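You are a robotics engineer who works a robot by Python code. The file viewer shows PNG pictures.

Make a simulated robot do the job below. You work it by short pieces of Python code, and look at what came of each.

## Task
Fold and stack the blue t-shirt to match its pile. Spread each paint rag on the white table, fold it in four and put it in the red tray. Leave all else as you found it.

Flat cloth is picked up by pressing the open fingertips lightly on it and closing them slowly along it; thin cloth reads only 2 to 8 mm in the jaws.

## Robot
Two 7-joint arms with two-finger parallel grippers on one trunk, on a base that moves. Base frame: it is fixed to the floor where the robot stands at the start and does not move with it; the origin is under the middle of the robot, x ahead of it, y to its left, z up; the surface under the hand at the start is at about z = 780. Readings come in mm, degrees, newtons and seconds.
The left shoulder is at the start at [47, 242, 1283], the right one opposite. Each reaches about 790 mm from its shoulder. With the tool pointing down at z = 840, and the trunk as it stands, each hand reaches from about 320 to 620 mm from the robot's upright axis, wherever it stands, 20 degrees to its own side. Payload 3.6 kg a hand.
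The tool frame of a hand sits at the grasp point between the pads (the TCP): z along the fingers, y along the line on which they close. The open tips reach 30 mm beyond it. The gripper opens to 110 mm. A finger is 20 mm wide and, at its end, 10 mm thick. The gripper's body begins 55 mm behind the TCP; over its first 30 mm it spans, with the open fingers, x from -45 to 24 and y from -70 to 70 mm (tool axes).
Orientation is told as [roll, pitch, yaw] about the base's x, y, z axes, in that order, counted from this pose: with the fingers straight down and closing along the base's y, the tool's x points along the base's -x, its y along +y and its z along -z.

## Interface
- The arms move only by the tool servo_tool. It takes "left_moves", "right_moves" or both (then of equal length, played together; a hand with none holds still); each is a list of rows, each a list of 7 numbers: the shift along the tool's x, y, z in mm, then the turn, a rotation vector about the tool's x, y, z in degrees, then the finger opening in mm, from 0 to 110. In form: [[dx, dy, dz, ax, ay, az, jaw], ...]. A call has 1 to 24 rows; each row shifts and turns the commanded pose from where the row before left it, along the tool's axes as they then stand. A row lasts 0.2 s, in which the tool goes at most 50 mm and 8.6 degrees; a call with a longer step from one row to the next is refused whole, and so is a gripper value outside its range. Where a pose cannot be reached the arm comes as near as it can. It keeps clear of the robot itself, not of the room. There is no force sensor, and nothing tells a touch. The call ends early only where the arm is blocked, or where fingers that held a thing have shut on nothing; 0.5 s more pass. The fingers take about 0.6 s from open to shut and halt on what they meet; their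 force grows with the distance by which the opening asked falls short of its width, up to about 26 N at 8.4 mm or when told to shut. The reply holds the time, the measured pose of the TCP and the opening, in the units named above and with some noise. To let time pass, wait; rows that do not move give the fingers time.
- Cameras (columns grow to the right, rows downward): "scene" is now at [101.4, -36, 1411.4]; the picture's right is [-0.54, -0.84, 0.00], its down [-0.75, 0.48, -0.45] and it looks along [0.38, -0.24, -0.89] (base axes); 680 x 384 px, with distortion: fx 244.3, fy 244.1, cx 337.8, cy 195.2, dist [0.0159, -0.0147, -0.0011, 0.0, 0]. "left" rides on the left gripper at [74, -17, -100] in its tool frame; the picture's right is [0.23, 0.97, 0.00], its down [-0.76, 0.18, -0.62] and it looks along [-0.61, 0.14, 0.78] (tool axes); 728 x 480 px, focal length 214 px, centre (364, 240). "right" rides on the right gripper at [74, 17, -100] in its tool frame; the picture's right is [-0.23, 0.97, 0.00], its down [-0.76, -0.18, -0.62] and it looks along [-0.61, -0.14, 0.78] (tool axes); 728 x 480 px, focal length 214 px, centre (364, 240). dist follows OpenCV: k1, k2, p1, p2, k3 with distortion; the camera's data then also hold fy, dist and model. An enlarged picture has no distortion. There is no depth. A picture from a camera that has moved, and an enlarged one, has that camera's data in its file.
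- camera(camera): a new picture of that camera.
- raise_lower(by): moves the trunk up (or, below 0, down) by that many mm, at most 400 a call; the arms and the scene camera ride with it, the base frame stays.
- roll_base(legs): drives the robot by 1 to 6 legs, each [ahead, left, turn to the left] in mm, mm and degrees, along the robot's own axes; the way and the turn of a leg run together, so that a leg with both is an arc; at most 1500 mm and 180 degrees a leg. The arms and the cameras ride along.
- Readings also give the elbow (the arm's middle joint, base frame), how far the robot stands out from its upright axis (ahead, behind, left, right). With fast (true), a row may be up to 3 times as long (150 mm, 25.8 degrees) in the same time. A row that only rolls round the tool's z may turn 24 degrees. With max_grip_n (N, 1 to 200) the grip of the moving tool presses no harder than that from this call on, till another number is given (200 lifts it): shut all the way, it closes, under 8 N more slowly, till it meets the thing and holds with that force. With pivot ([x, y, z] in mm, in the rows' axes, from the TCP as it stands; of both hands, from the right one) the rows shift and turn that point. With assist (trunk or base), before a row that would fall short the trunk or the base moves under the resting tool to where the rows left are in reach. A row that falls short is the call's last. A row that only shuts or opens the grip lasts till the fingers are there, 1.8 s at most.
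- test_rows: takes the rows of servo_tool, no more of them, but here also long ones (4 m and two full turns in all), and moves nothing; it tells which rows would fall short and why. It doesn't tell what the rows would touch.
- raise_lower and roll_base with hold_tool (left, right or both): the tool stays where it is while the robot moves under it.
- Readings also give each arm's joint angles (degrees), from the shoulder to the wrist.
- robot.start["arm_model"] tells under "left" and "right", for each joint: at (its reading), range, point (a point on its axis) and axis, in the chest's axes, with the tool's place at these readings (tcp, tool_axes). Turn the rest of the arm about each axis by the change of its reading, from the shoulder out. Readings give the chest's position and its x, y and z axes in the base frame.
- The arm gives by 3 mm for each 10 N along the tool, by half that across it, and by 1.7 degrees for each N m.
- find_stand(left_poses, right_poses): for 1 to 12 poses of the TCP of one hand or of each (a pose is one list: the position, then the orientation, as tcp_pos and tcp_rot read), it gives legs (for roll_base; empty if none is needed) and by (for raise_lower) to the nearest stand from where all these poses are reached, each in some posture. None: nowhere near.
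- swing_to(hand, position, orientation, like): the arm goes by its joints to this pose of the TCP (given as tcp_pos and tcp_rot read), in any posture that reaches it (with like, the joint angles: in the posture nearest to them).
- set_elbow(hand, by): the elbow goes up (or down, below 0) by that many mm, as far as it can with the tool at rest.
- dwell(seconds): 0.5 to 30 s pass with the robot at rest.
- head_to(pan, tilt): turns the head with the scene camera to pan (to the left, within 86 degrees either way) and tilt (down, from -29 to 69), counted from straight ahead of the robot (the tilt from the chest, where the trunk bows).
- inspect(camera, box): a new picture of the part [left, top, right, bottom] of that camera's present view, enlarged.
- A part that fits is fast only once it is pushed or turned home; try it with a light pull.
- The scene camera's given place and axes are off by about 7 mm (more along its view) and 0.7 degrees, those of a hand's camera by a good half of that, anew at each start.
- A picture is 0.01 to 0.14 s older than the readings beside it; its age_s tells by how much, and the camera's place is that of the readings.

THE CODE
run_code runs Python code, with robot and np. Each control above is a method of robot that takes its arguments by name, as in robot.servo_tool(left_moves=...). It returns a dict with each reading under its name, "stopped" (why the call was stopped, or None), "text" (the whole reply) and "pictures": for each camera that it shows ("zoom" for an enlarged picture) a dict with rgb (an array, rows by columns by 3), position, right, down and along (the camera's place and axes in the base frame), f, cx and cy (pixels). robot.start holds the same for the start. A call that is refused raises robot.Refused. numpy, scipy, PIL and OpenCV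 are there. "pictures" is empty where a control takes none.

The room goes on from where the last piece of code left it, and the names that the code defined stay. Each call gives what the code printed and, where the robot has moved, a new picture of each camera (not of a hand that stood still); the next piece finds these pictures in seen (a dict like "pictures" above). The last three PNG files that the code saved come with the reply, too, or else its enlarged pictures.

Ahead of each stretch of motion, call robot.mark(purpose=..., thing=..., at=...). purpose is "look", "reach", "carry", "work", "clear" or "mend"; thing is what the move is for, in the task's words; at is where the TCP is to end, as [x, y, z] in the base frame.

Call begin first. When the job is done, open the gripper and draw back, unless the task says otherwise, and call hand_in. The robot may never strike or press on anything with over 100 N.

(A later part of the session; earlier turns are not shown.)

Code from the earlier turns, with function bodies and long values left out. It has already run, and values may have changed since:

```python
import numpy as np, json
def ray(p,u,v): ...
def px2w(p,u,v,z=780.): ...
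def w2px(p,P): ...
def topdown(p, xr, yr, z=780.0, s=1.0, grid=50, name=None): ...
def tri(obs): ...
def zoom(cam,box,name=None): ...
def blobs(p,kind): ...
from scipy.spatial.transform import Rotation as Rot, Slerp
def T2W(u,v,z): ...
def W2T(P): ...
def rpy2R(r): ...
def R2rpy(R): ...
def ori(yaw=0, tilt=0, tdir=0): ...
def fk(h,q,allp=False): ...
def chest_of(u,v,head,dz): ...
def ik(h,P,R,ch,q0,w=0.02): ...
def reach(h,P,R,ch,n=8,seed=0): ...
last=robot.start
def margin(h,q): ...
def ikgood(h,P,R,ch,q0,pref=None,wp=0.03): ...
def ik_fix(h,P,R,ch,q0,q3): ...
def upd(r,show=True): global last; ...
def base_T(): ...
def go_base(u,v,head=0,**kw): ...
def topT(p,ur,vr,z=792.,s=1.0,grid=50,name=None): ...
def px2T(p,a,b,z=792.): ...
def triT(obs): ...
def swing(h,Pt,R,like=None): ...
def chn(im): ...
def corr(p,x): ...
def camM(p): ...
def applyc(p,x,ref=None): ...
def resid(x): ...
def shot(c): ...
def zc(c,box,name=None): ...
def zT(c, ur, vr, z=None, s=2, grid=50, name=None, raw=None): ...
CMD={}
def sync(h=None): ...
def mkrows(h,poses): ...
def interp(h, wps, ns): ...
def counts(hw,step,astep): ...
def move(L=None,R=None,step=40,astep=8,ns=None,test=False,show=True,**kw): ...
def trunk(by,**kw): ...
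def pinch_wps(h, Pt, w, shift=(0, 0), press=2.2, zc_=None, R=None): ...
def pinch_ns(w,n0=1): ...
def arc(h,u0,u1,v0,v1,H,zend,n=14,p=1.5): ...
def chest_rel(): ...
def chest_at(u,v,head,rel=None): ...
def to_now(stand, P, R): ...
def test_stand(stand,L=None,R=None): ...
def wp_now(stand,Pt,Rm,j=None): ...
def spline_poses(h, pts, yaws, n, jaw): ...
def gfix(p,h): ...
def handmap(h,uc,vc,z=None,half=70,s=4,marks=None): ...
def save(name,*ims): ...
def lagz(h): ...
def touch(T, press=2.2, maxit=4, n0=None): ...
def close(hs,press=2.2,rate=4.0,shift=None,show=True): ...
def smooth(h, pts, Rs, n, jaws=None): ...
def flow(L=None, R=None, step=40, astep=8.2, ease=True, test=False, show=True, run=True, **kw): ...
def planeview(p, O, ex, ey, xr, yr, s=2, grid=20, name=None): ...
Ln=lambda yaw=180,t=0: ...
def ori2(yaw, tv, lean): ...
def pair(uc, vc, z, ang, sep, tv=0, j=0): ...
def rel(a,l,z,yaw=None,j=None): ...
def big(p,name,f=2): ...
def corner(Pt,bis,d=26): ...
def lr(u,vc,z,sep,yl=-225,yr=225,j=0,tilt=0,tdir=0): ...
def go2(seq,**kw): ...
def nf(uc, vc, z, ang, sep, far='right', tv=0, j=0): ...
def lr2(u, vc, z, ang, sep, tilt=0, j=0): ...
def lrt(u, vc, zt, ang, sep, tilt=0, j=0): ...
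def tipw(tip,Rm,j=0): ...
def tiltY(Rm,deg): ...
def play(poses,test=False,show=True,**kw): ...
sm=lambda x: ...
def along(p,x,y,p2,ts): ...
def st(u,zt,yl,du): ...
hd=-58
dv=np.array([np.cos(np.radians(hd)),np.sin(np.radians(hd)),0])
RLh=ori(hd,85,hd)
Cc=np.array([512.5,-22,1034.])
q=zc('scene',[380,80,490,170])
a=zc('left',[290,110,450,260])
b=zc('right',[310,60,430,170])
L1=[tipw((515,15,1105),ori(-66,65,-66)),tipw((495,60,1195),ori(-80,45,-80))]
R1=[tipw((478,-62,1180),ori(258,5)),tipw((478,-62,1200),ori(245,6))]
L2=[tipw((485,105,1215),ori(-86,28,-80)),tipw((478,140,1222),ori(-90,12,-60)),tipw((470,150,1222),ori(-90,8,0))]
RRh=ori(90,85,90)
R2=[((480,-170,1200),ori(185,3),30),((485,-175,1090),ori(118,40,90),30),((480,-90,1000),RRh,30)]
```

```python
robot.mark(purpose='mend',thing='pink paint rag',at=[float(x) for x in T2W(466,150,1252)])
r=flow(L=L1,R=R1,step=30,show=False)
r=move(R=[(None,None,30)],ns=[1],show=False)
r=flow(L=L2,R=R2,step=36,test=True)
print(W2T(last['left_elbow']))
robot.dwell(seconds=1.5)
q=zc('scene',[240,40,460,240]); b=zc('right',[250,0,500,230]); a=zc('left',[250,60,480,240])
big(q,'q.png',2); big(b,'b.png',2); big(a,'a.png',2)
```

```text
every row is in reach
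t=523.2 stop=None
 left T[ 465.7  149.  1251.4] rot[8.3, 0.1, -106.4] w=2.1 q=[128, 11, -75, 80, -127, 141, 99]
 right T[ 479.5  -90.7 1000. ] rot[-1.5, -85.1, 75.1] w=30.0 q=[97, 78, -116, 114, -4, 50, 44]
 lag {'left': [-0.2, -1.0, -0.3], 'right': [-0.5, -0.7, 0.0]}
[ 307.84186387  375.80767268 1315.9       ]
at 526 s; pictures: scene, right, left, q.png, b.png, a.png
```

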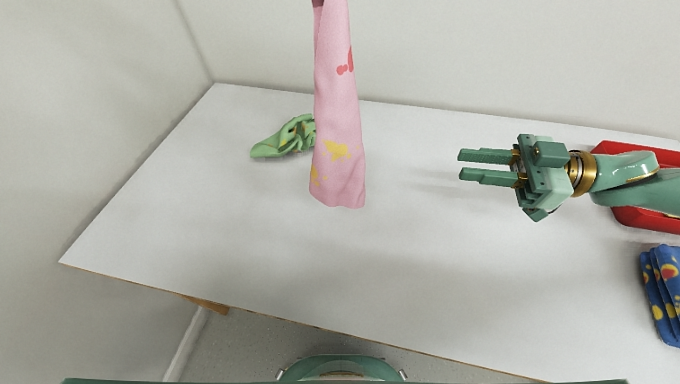

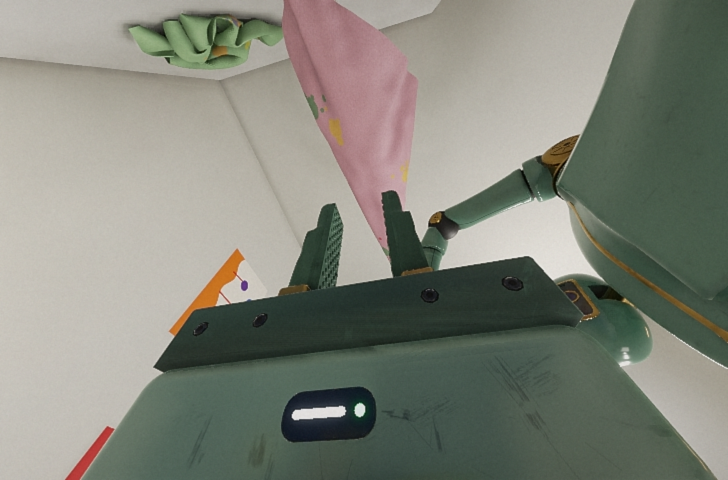

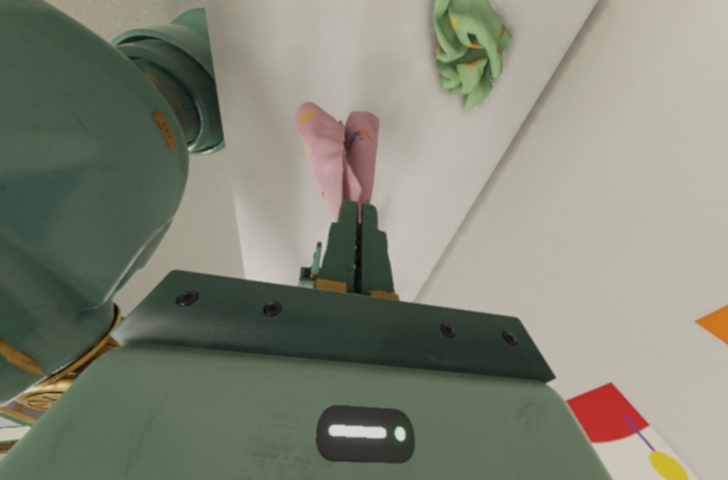

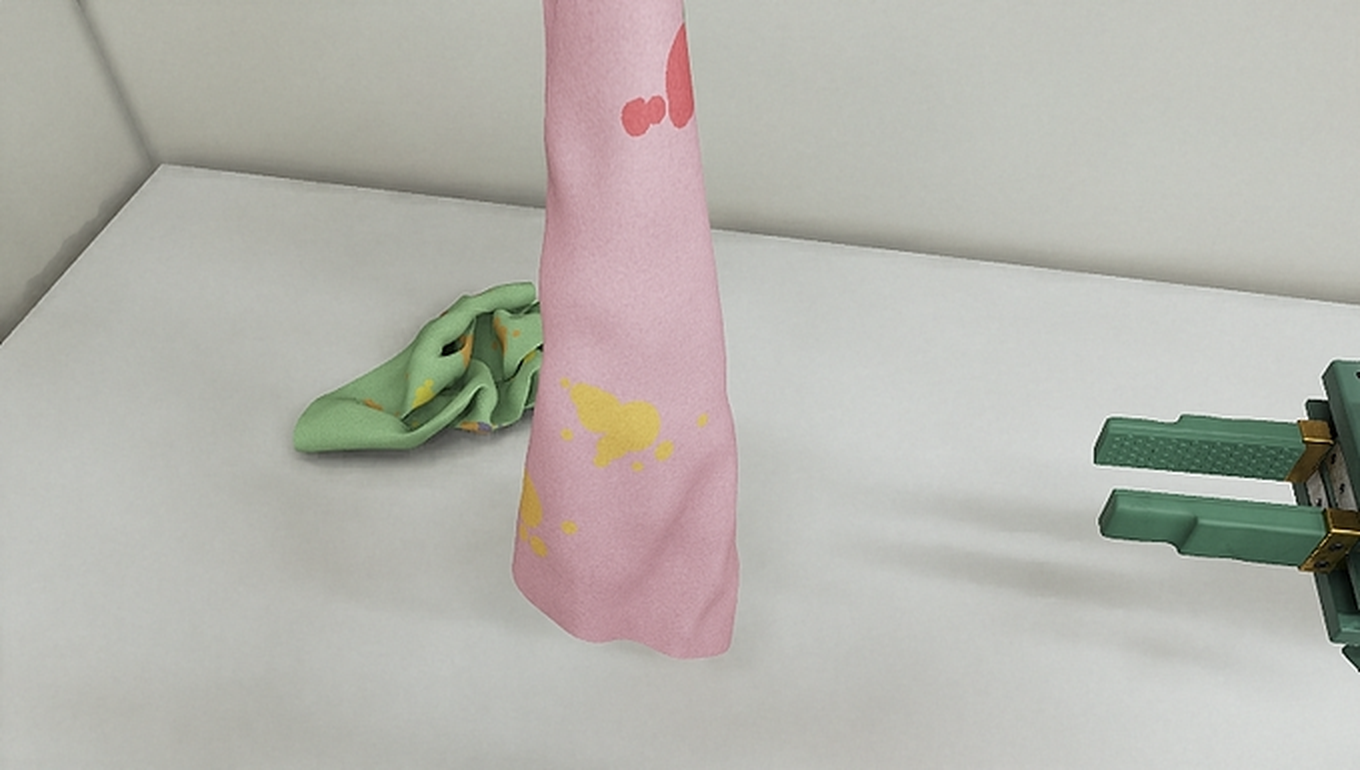

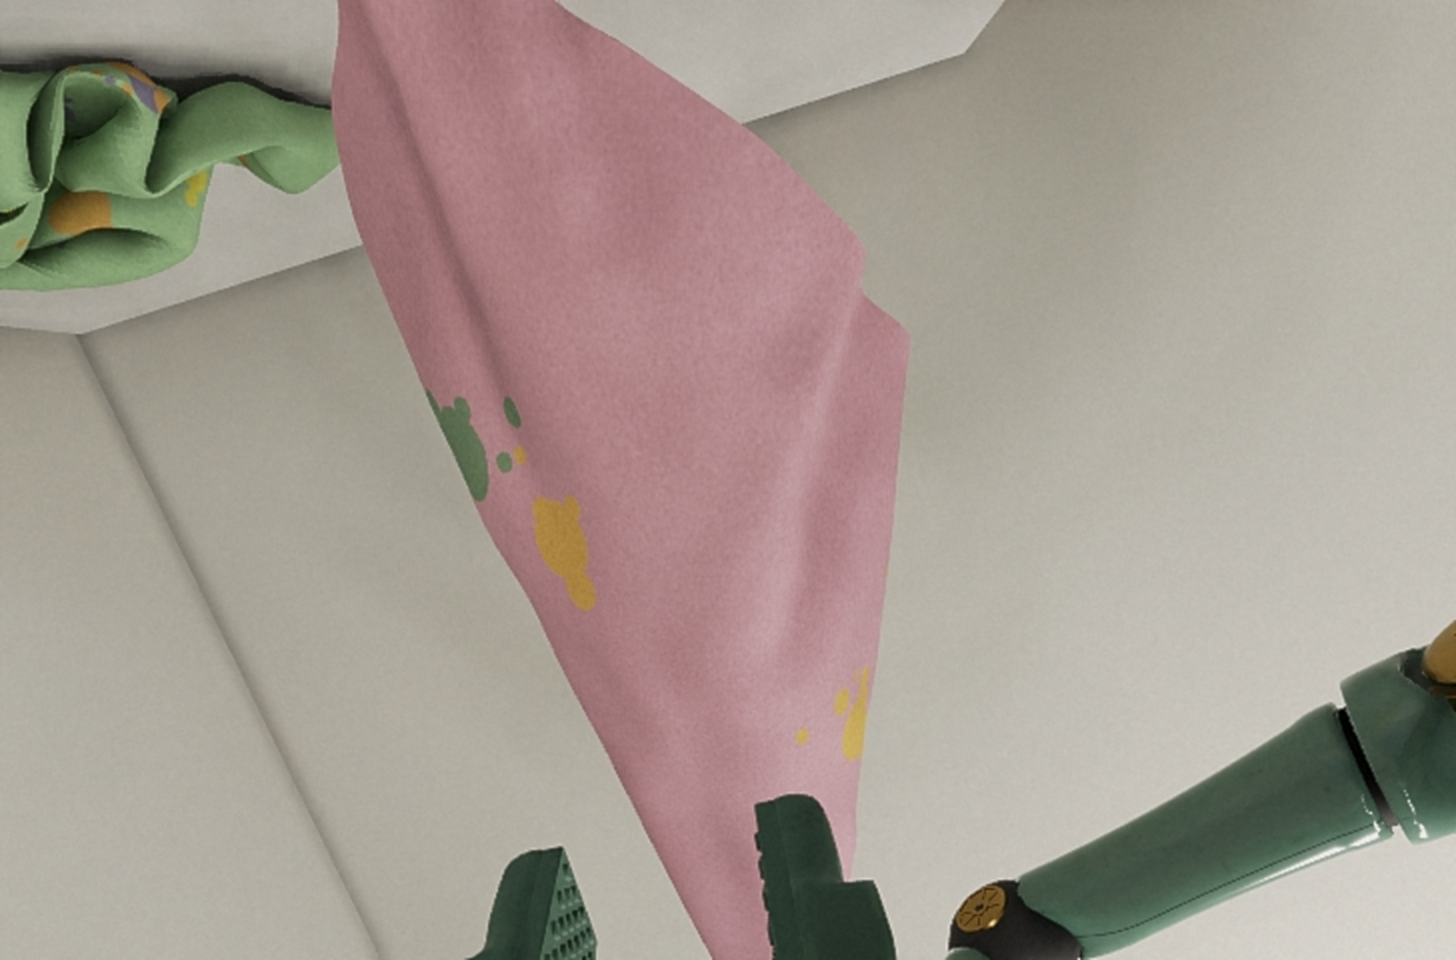

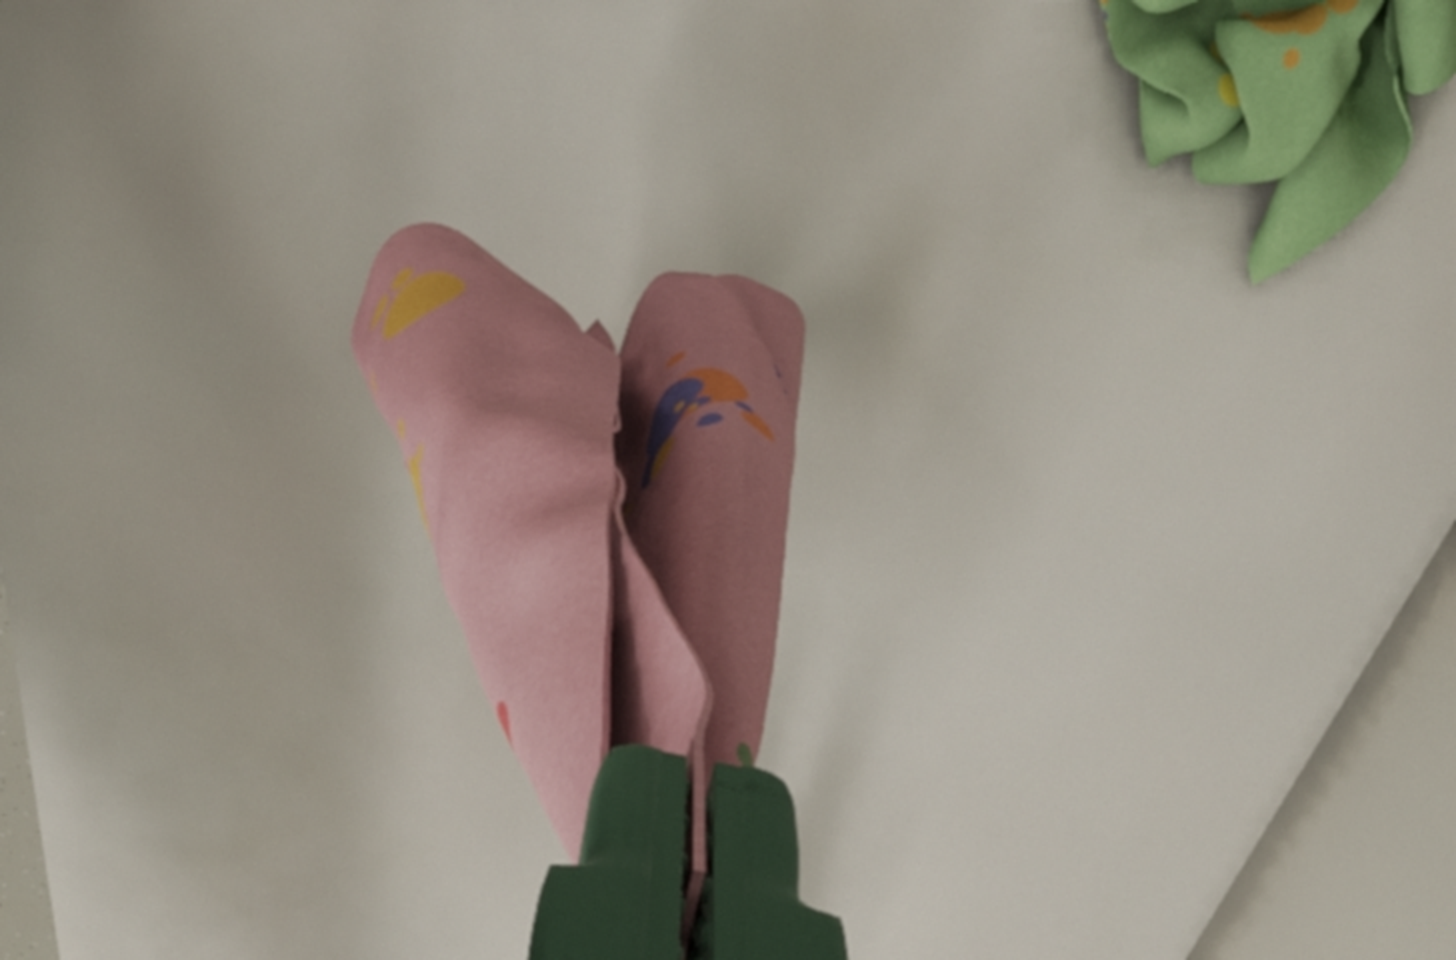

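```python
R0c=CMD['left'][1]; P0=CMD['left'][0]
w=np.array([6,12,17,20,20,20,20,18,15,11.]); w*=160/w.sum()
Lp=[(P0,R0c@Rot.from_euler('z',a_,degrees=True).as_matrix(),0) for a_ in np.cumsum(w)]
sv=list(CMD['left']); CMD['left']=list(Lp[-1])
Rf=ori(-295,45,-115); tw=tipw((425,130,1228),Rf)
Lp2=interp('left',[tw],[9]); CMD['left']=sv
Lp+=Lp2
print(np.round(np.linalg.norm(np.array(mkrows('left',Lp))[:,3:6],axis=1),1))
rt=robot.test_rows(left_moves=mkrows('left',Lp)); print(rt['text'])
if 'every row' in rt['text']:
    r=play({'left':Lp}); print(W2T(last['left_elbow']))
    robot.dwell(seconds=2)
    q=zc('scene',[250,60,470,260]); b=zc('right',[250,0,500,230]); a=shot('left')
    big(q,'q.png',2); big(b,'b.png',2)
```

```text
[ 6.  12.1 17.1 20.1 20.1 20.1 20.1 18.1 15.1 11.1  7.1  7.1  7.1  7.1
  7.1  7.1  7.1  7.1  7.1]
every row is in reach
t=530.6 stop=None
 left T[ 434.1  149.  1248.5] rot[0.4, 45.0, 48.9] w=2.1 q=[113, 24, -68, 81, -80, 116, -90]
 right T[479.6 -90.7 999.9] rot[-1.5, -85.1, 75.2] w=30.0 q=[97, 78, -116, 114, -5, 50, 44]
 lag {'left': [0.2, -0.2, -0.7]}
[ 308.89124714  446.2046811  1239.9       ]
at 535 s; pictures: scene, left, q.png, b.png
```

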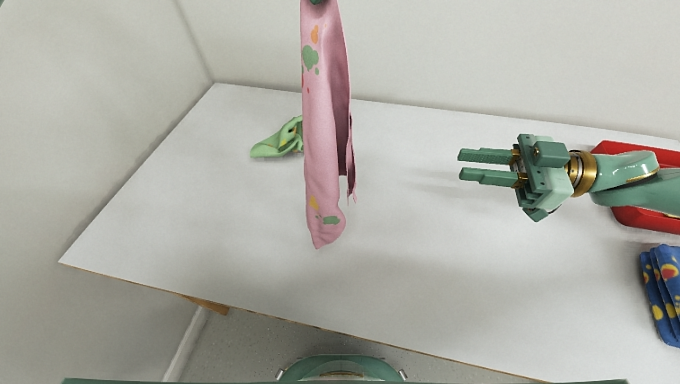

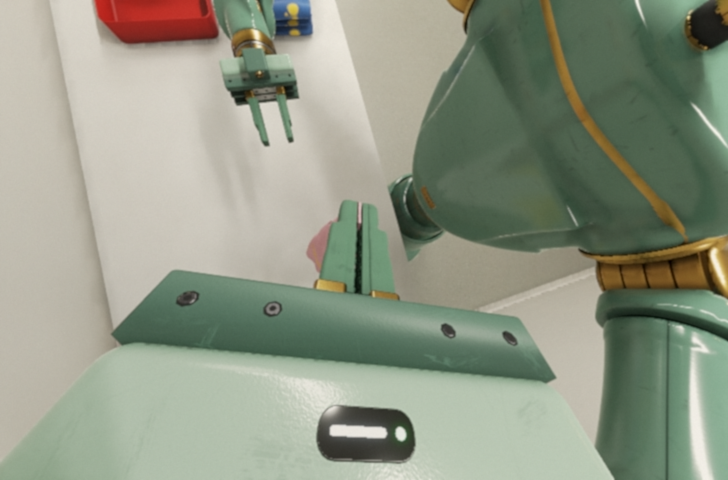

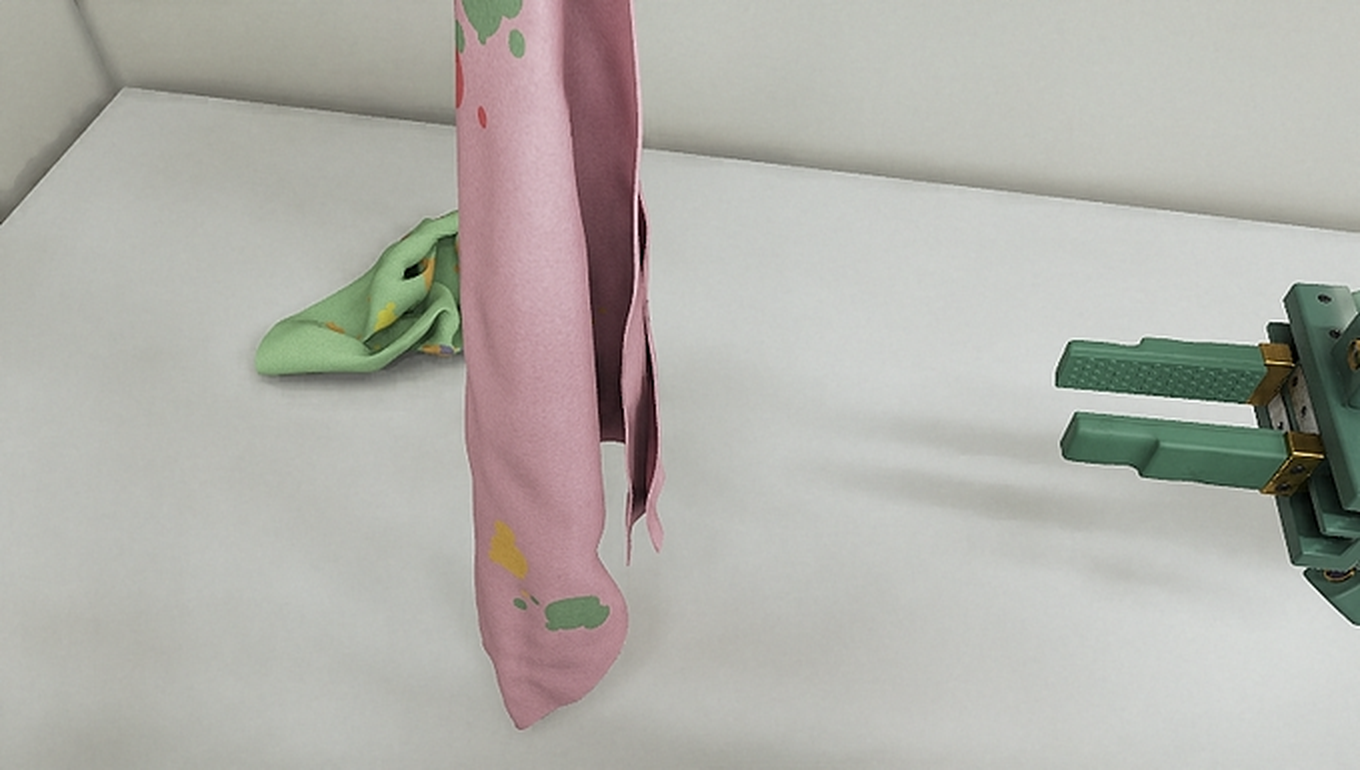

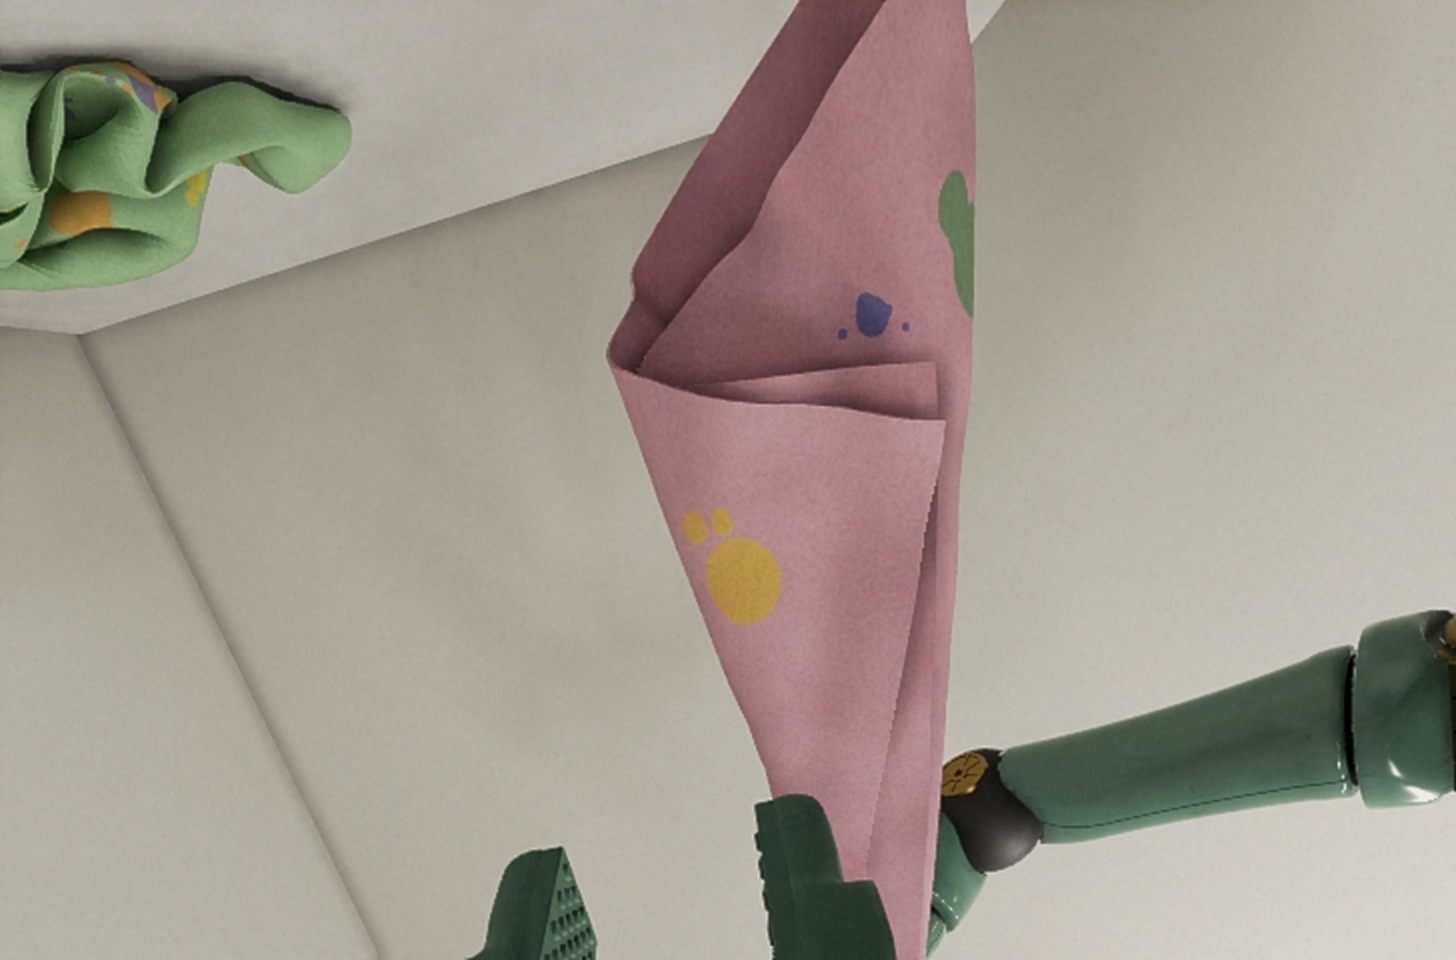

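```python
Rf=ori(-233,45,-53)
RRh=ori(72,85,72)
r=flow(L=[tipw((470,130,1228),Rf)],R=[((425,-60,965),RRh,28)],test=True,astep=6)
robot.dwell(seconds=2)
q=zc('scene',[280,100,460,250]); b=zc('right',[270,40,470,240]); a=shot('left')
big(q,'q.png',2); big(b,'b.png',2)
```

```text
every row is in reach
t=539.1 stop=None
 left T[ 457.4  146.9 1248.6] rot[-0.2, 45.1, 110.4] w=2.1 q=[116, 34, -66, 109, -104, 86, -6]
 right T[424.9 -60.6 964.7] rot[1.2, -84.8, 54.5] w=30.0 q=[75, 82, -108, 134, 49, 24, -5]
 lag {'left': [0.2, -0.1, -0.6], 'right': [-0.1, -0.6, -0.3]}
at 542 s; pictures: scene, right, left, q.png, b.png
```

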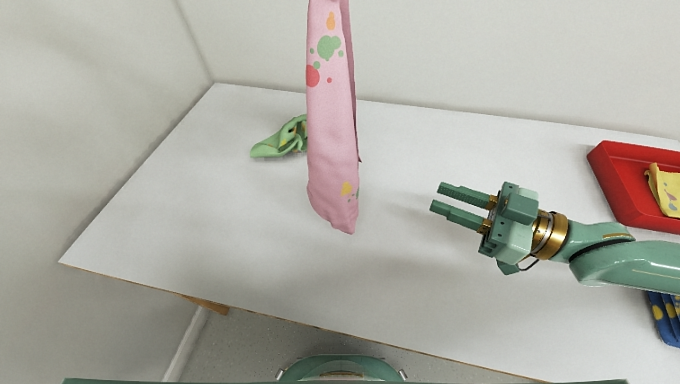

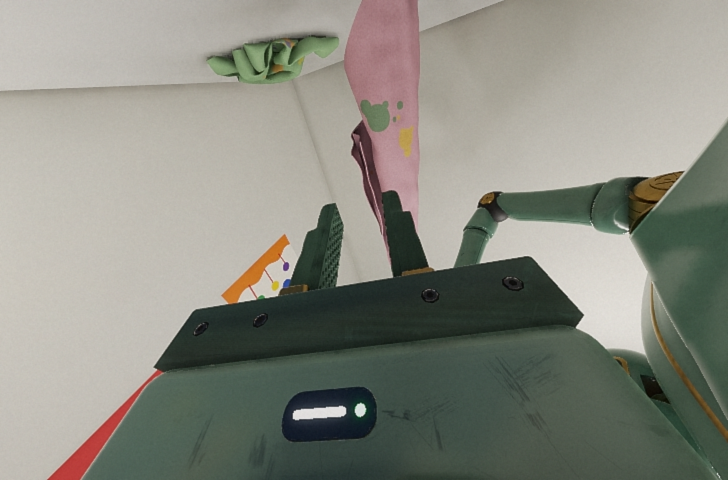

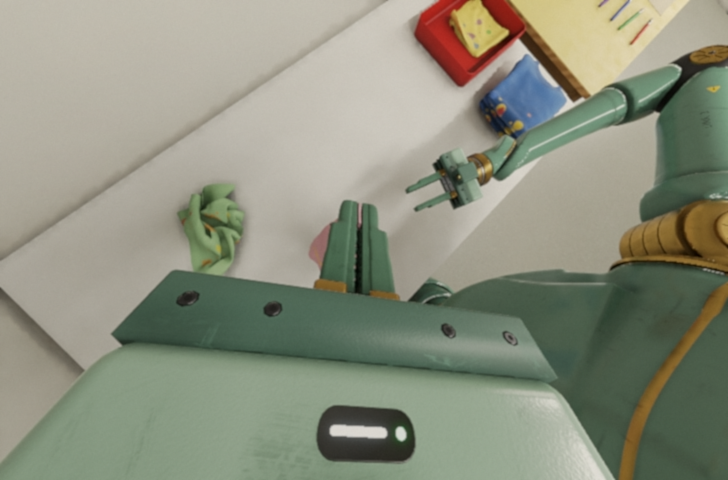

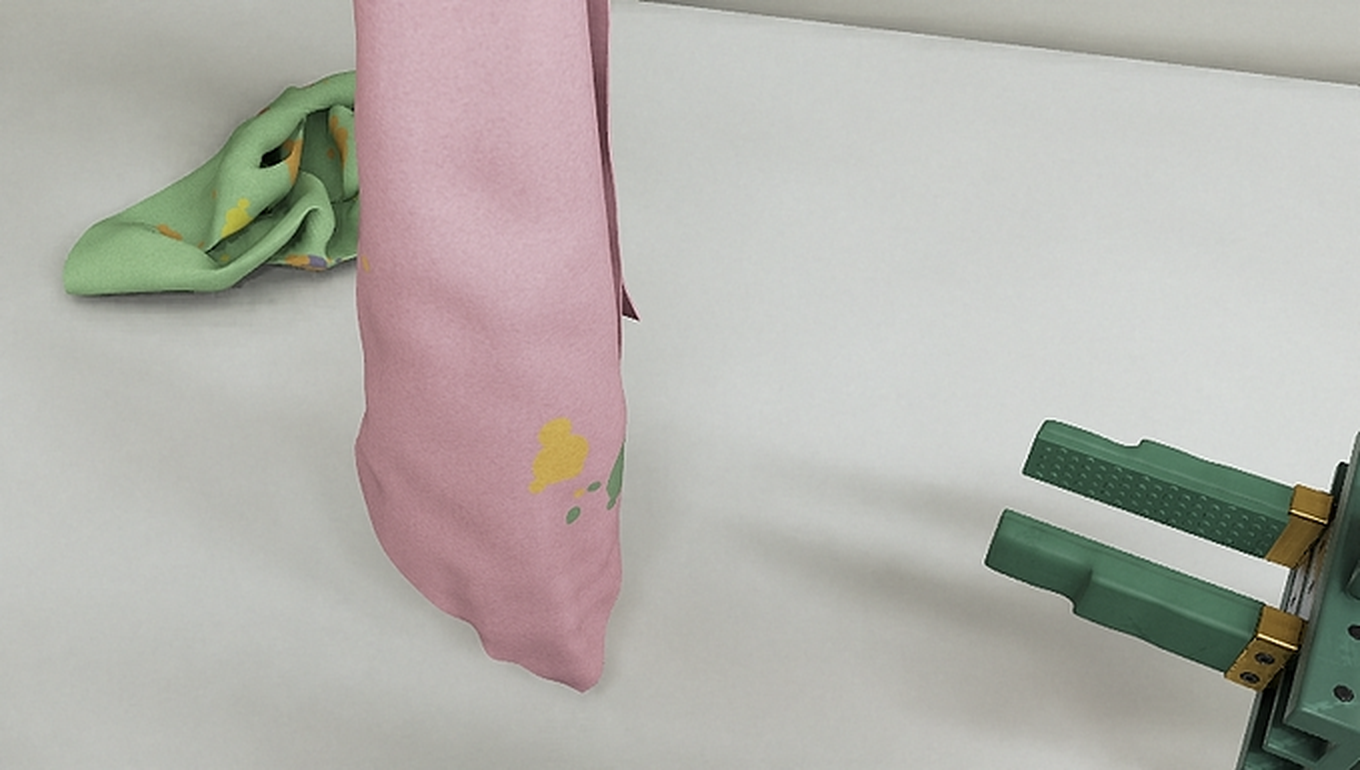

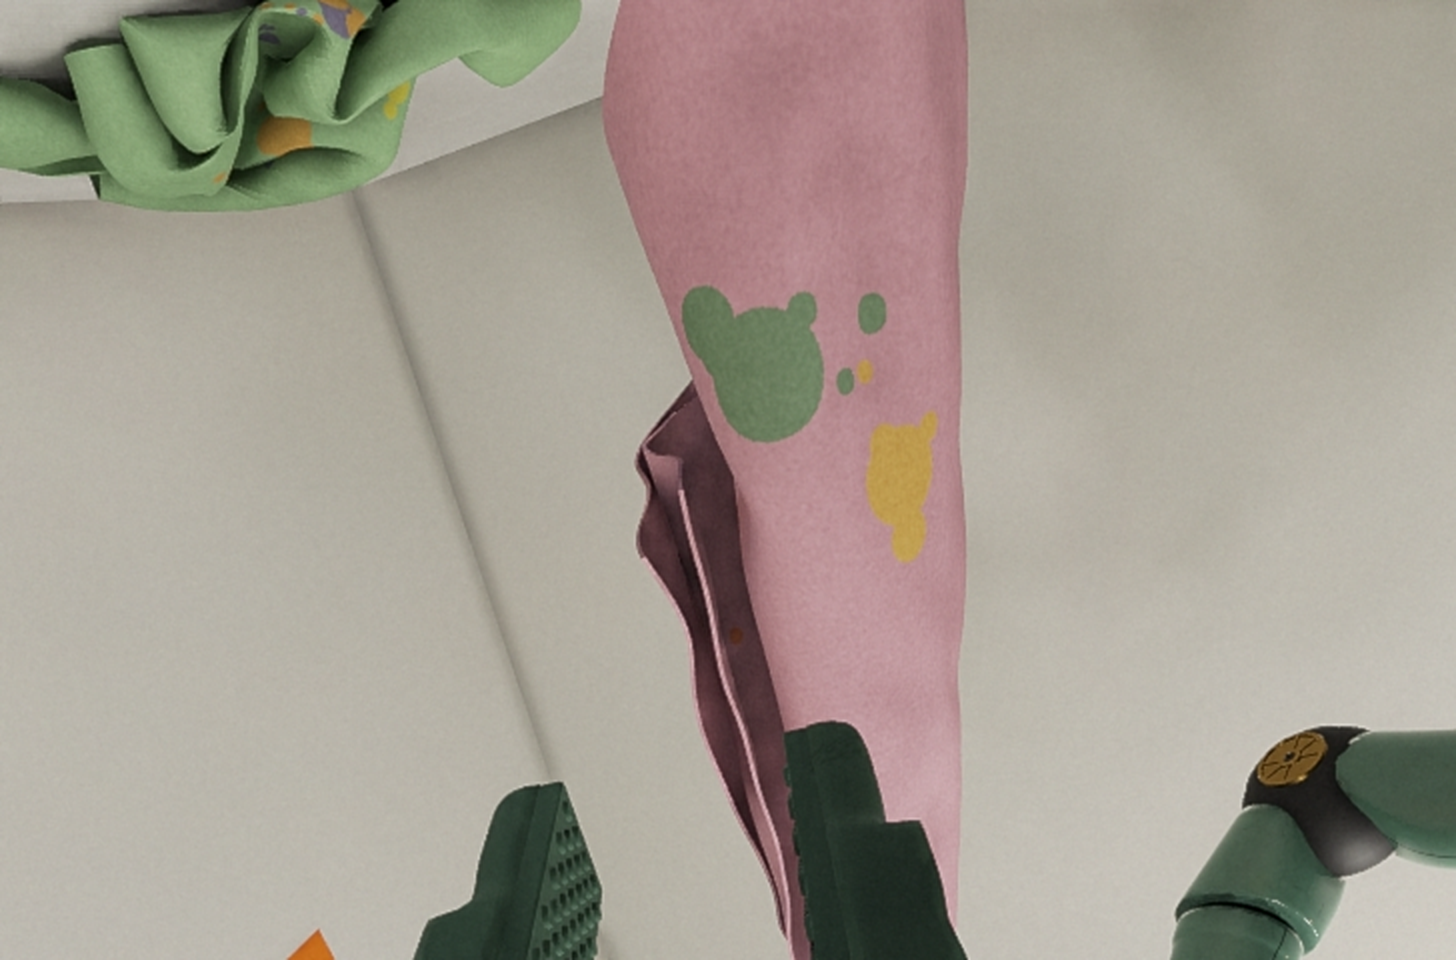

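```python
FRc,res=triT([(q,319,160),(b,321,279)]); print(FRc,res)
cam=W2T(b['position']); print(cam, np.degrees(np.arctan2(*(FRc-cam)[1::-1])))
dist=np.linalg.norm(FRc-cam)
def atdist(p,x,y,t):
    d=p['along']+np.array(p['right'])*(x-p['cx'])/p['f']+np.array(p['down'])*(y-p['cy'])/p['f']; d/=np.linalg.norm(d); return W2T(np.array(p['position'])+d*t).round(1)
for xy in [(321,279),(333,298),(346,320),(348,350),(341,245),(350,285),(358,330),(319,272),(325,250),(318,232)]: print(xy,atdist(b,*xy,dist))
```

```text
[495.1  93.2 955.4] [4.5 4.5]
[ 377.66186345 -159.03859456  900.44170323] 65.03408841675343
(321, 279) [492.1  95.2 952.7]
(333, 298) [488.   94.6 962.9]
(346, 320) [483.4  93.4 974.8]
(348, 350) [484.4  88.3 989.3]
(341, 245) [480.  102.5 940.1]
(350, 285) [479.   99.3 959.1]
(358, 330) [478.2  93.6 981.1]
(319, 272) [492.4  95.7 949.3]
(325, 250) [487.7  99.3 940.3]
(318, 232) [489.2  99.9 931.7]
at 542 s; pictures: none, as the robot has not moved
```

```python
hd=68; dv=np.array([np.cos(np.radians(hd)),np.sin(np.radians(hd)),0]); lv=np.array([-dv[1],dv[0],0]); RRh=ori(hd,85,hd)
Cc=np.array([493,95,960.])
robot.mark(purpose='mend',thing='pink paint rag',at=[float(x) for x in T2W(*(Cc-8*dv))])
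r=flow(R=[tipw(Cc-16*dv-3*lv,RRh,24)],test=True,step=30)
q=zc('scene',[330,120,430,200]); b=zc('right',[310,130,420,240]); save('h.png',q['rgb'],b['rgb'])
```

```text
every row is in reach
t=543.2 stop=None
 left T[ 457.5  146.7 1248.5] rot[-0.2, 45.0, 110.4] w=2.1 q=[116, 34, -66, 109, -104, 86, -6]
 right T[478.1  51.4 962.2] rot[-2.6, -84.8, 54.1] w=23.9 q=[73, 58, -99, 126, 113, 24, -63]
 lag {'right': [-0.5, 0.1, -0.4]}
at 543 s; pictures: scene, right, h.png
```

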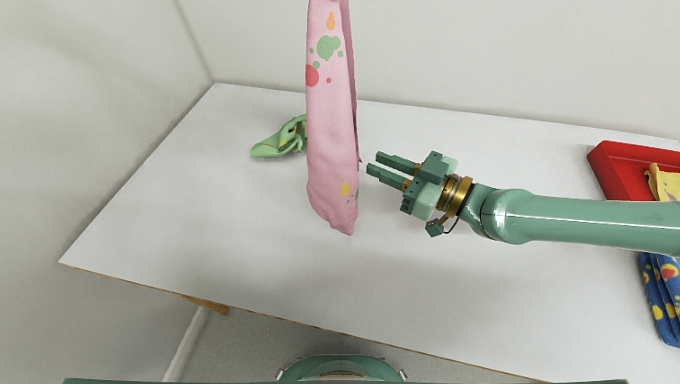

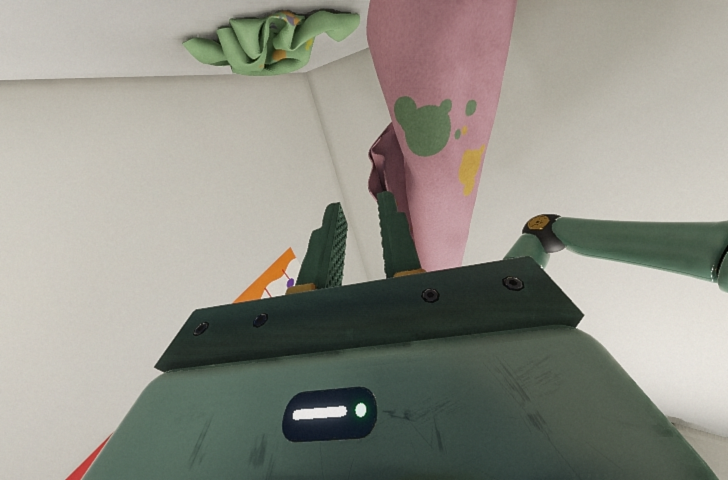

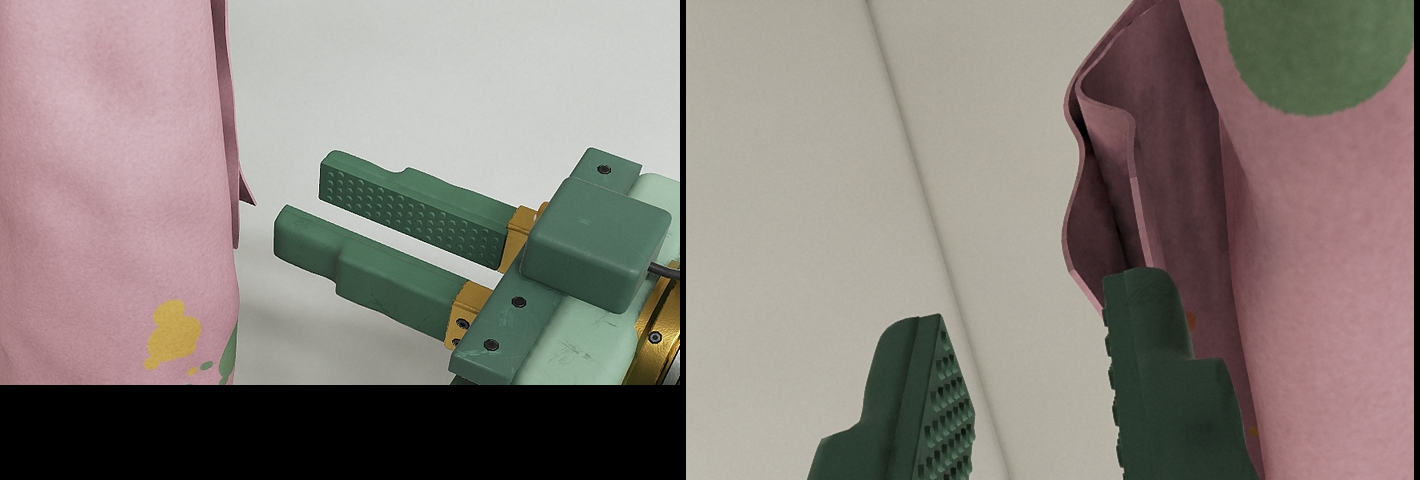

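```python
Rn=rpy2R(last['right_tcp_rot']); Pn=np.array(last['right_tcp_pos'])
def tool(X): return (Rn.T@(T2W(*X)-Pn)).round(1)
for nm,o in (('FR',[(q,256,204),(b,385,271)]),('NL',[(q,237,248),(b,448,178)]),('finger',[(q,277,250),(b,417,280)]),('farfinger',[(q,319,197),(b,255,314)])):
    X,res=triT(o); print(nm,X,res,tool(X))
cam=W2T(b['position']); X,_=triT([(q,256,204),(b,385,271)]); dist=np.linalg.norm(X-cam)
for xy in [(385,271),(414,312)]:
    for dd in (0,3,6): print(xy,dd,tool(atdist(b,*xy,dist+dd)))
X,_=triT([(q,237,248),(b,448,178)]); dist=np.linalg.norm(X-cam)
for dd in (3,6): print(tool(atdist(b,465,266,dist+dd)))
```

```text
FR [494.4  92.1 957.3] [4.4 4.4] [ 0.9  0.1 44.1]
NL [481.9  96.4 944.1] [4.5 4.5] [14.1 13.4 44.6]
finger [480.8  79.6 951.8] [1.6 1.6] [ 7.9  8.1 28. ]
farfinger [506.8  69.1 953.3] [4.5 4.5] [  6.5 -20.   27.9]
(385, 271) 0 [ 3.3  3.7 45.6]
(385, 271) 3 [ 1.9  3.5 48.3]
(385, 271) 6 [ 0.7  3.2 51. ]
(414, 312) 0 [-3.9  7.1 42.2]
(414, 312) 3 [-5.2  6.9 44.8]
(414, 312) 6 [-6.6  6.8 47.4]
[ 2.3 17.1 42.6]
[ 0.9 17.1 45.2]
at 543 s; pictures: none, as the robot has not moved
```

```python
for pt,xy in (((10,12,30),(419,278)),((10,-12,30),(255,314))):
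    X=Pn+Rn@np.array(pt); d=np.linalg.norm(W2T(X)-cam); print(pt,np.round(w2px(b,X)),tool(atdist(b,*xy,d)))
```

```text
(10, 12, 30) [432. 264.] [ 8.5  9.7 29.3]
(10, -12, 30) [281. 299.] [  9.2 -16.3  28.6]
at 543 s; pictures: none, as the robot has not moved
```

```python
def tmove(h,steps,ns,**kw):
    # steps: (dx,dy,dz,jaw) in the tool axes, cumulative from the commanded pose
    P,R,j=CMD[h]; w=[(tuple(W2T(P+R@np.array(s[:3],float))),R,s[3]) for s in steps]
    return move(**{('L' if h=='left' else 'R'):w},ns=ns,**kw)
r=tmove('right',[(3,1,8,24),(3,1,23,24)],[1,3])
q=zc('scene',[330,120,430,200]); b=zc('right',[310,130,420,240]); save('h.png',q['rgb'],b['rgb'])
```

```text
t=544.6 stop=None
 left T[ 457.5  146.7 1248.5] rot[-0.2, 45.0, 110.4] w=2.1 q=[116, 34, -66, 109, -104, 86, -6]
 right T[486.1  73.  957.5] rot[-2.3, -84.8, 53.8] w=23.9 q=[75, 53, -100, 123, 116, 25, -66]
 lag {'right': [-0.1, 0.3, -0.1]}
at 545 s; pictures: scene, right, h.png
```

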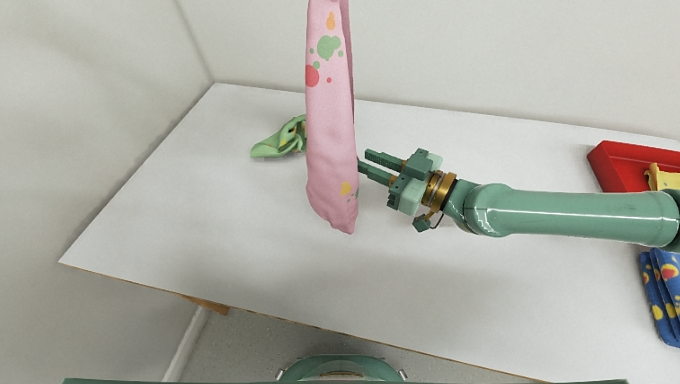

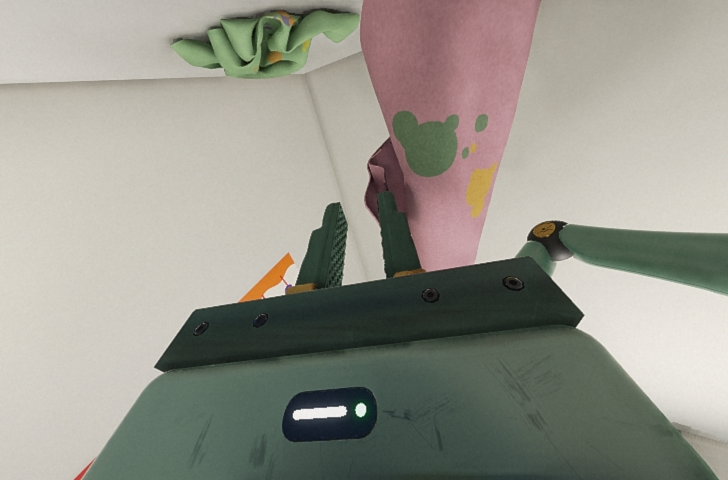

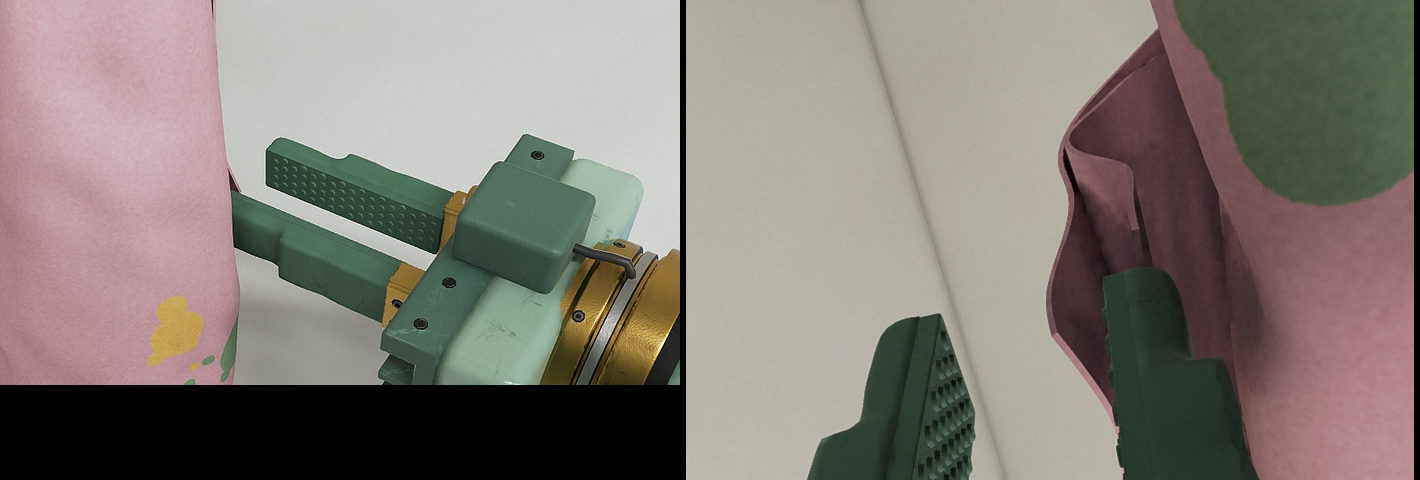

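```python
r=tmove('right',[(0,-7,-1,24),(-2,-7,8,24),(-6,-5,19,20)],[2,2,2])
q=zc('scene',[330,120,430,200]); b=zc('right',[310,130,420,240]); save('h.png',q['rgb'],b['rgb'])
```

```text
t=546.4 stop=None
 left T[ 457.5  146.8 1248.5] rot[-0.2, 45.0, 110.4] w=2.1 q=[116, 34, -66, 109, -104, 86, -6]
 right T[497.6  89.4 961.4] rot[0.2, -85.1, 51.4] w=21.1 q=[76, 50, -100, 120, 118, 25, -66]
 lag {'right': [-0.5, 0.5, -0.5]}
at 547 s; pictures: scene, right, h.png
```

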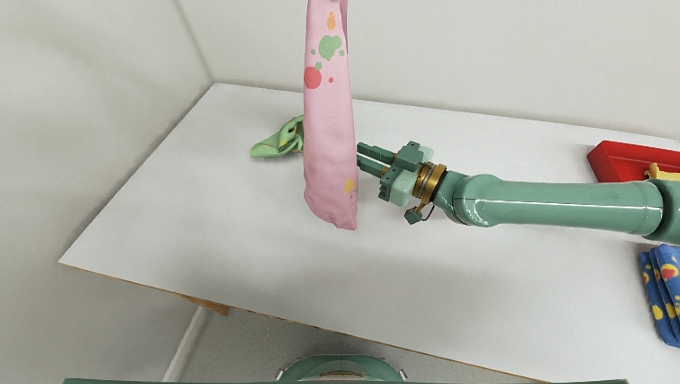

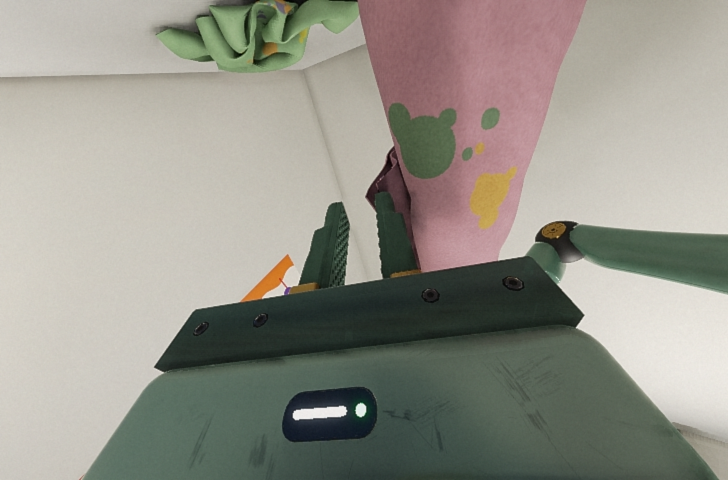

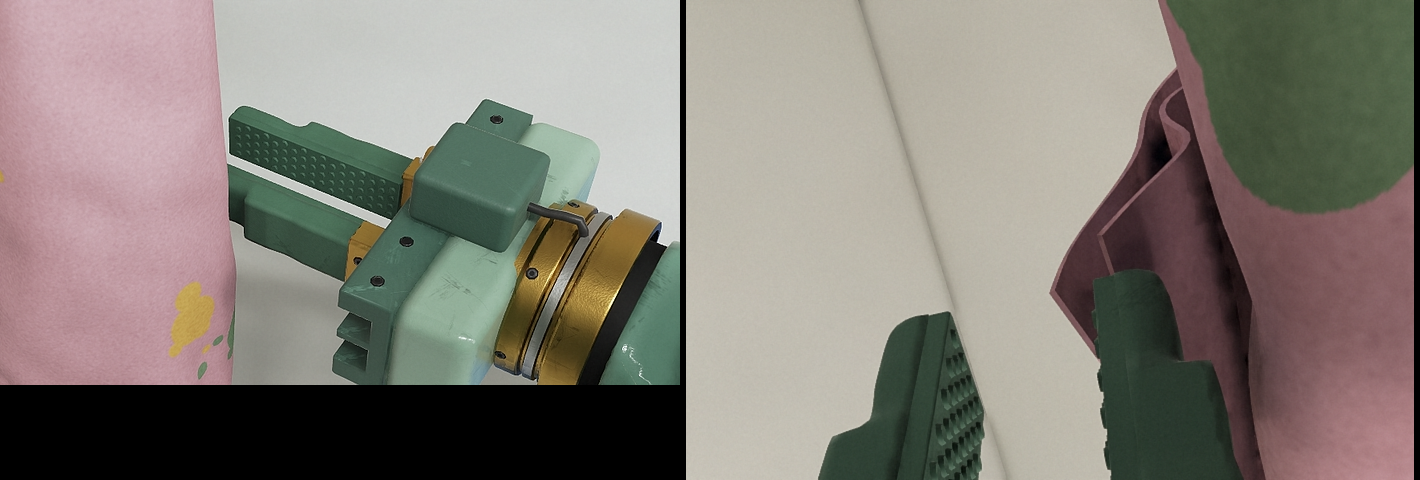

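```python
P,R,j=CMD['right']; t0=W2T(P+30*R[:,2])
hd=95; RRh=ori(hd,85,hd)
Rw=[tipw(t0-30*dv,R,24),tipw((503,45,960),RRh,28)]
Lw=[tipw((471,128,1228),ori(-235,56,-55)),tipw((472,126,1228),ori(-238,76,-58))]
r=flow(L=Lw,R=Rw,test=True,step=20,astep=6)
robot.dwell(seconds=2)
q=zc('scene',[300,100,440,240]); b=zc('right',[290,80,450,240])
big(q,'q.png',2); big(b,'b.png',2)
```

```text
every row is in reach
t=549.1 stop=None
 left T[ 456.7  150.6 1234.8] rot[-0.9, 76.1, 104.7] w=2.1 q=[90, 44, -53, 125, -109, 52, 2]
 right T[505.2  14.6 962. ] rot[1.4, -84.7, 77.3] w=27.0 q=[101, 53, -128, 104, 19, 48, 27]
 lag {'left': [0.2, -0.1, -0.5], 'right': [-0.4, -0.7, -0.6]}
at 553 s; pictures: scene, right, left, q.png, b.png
```

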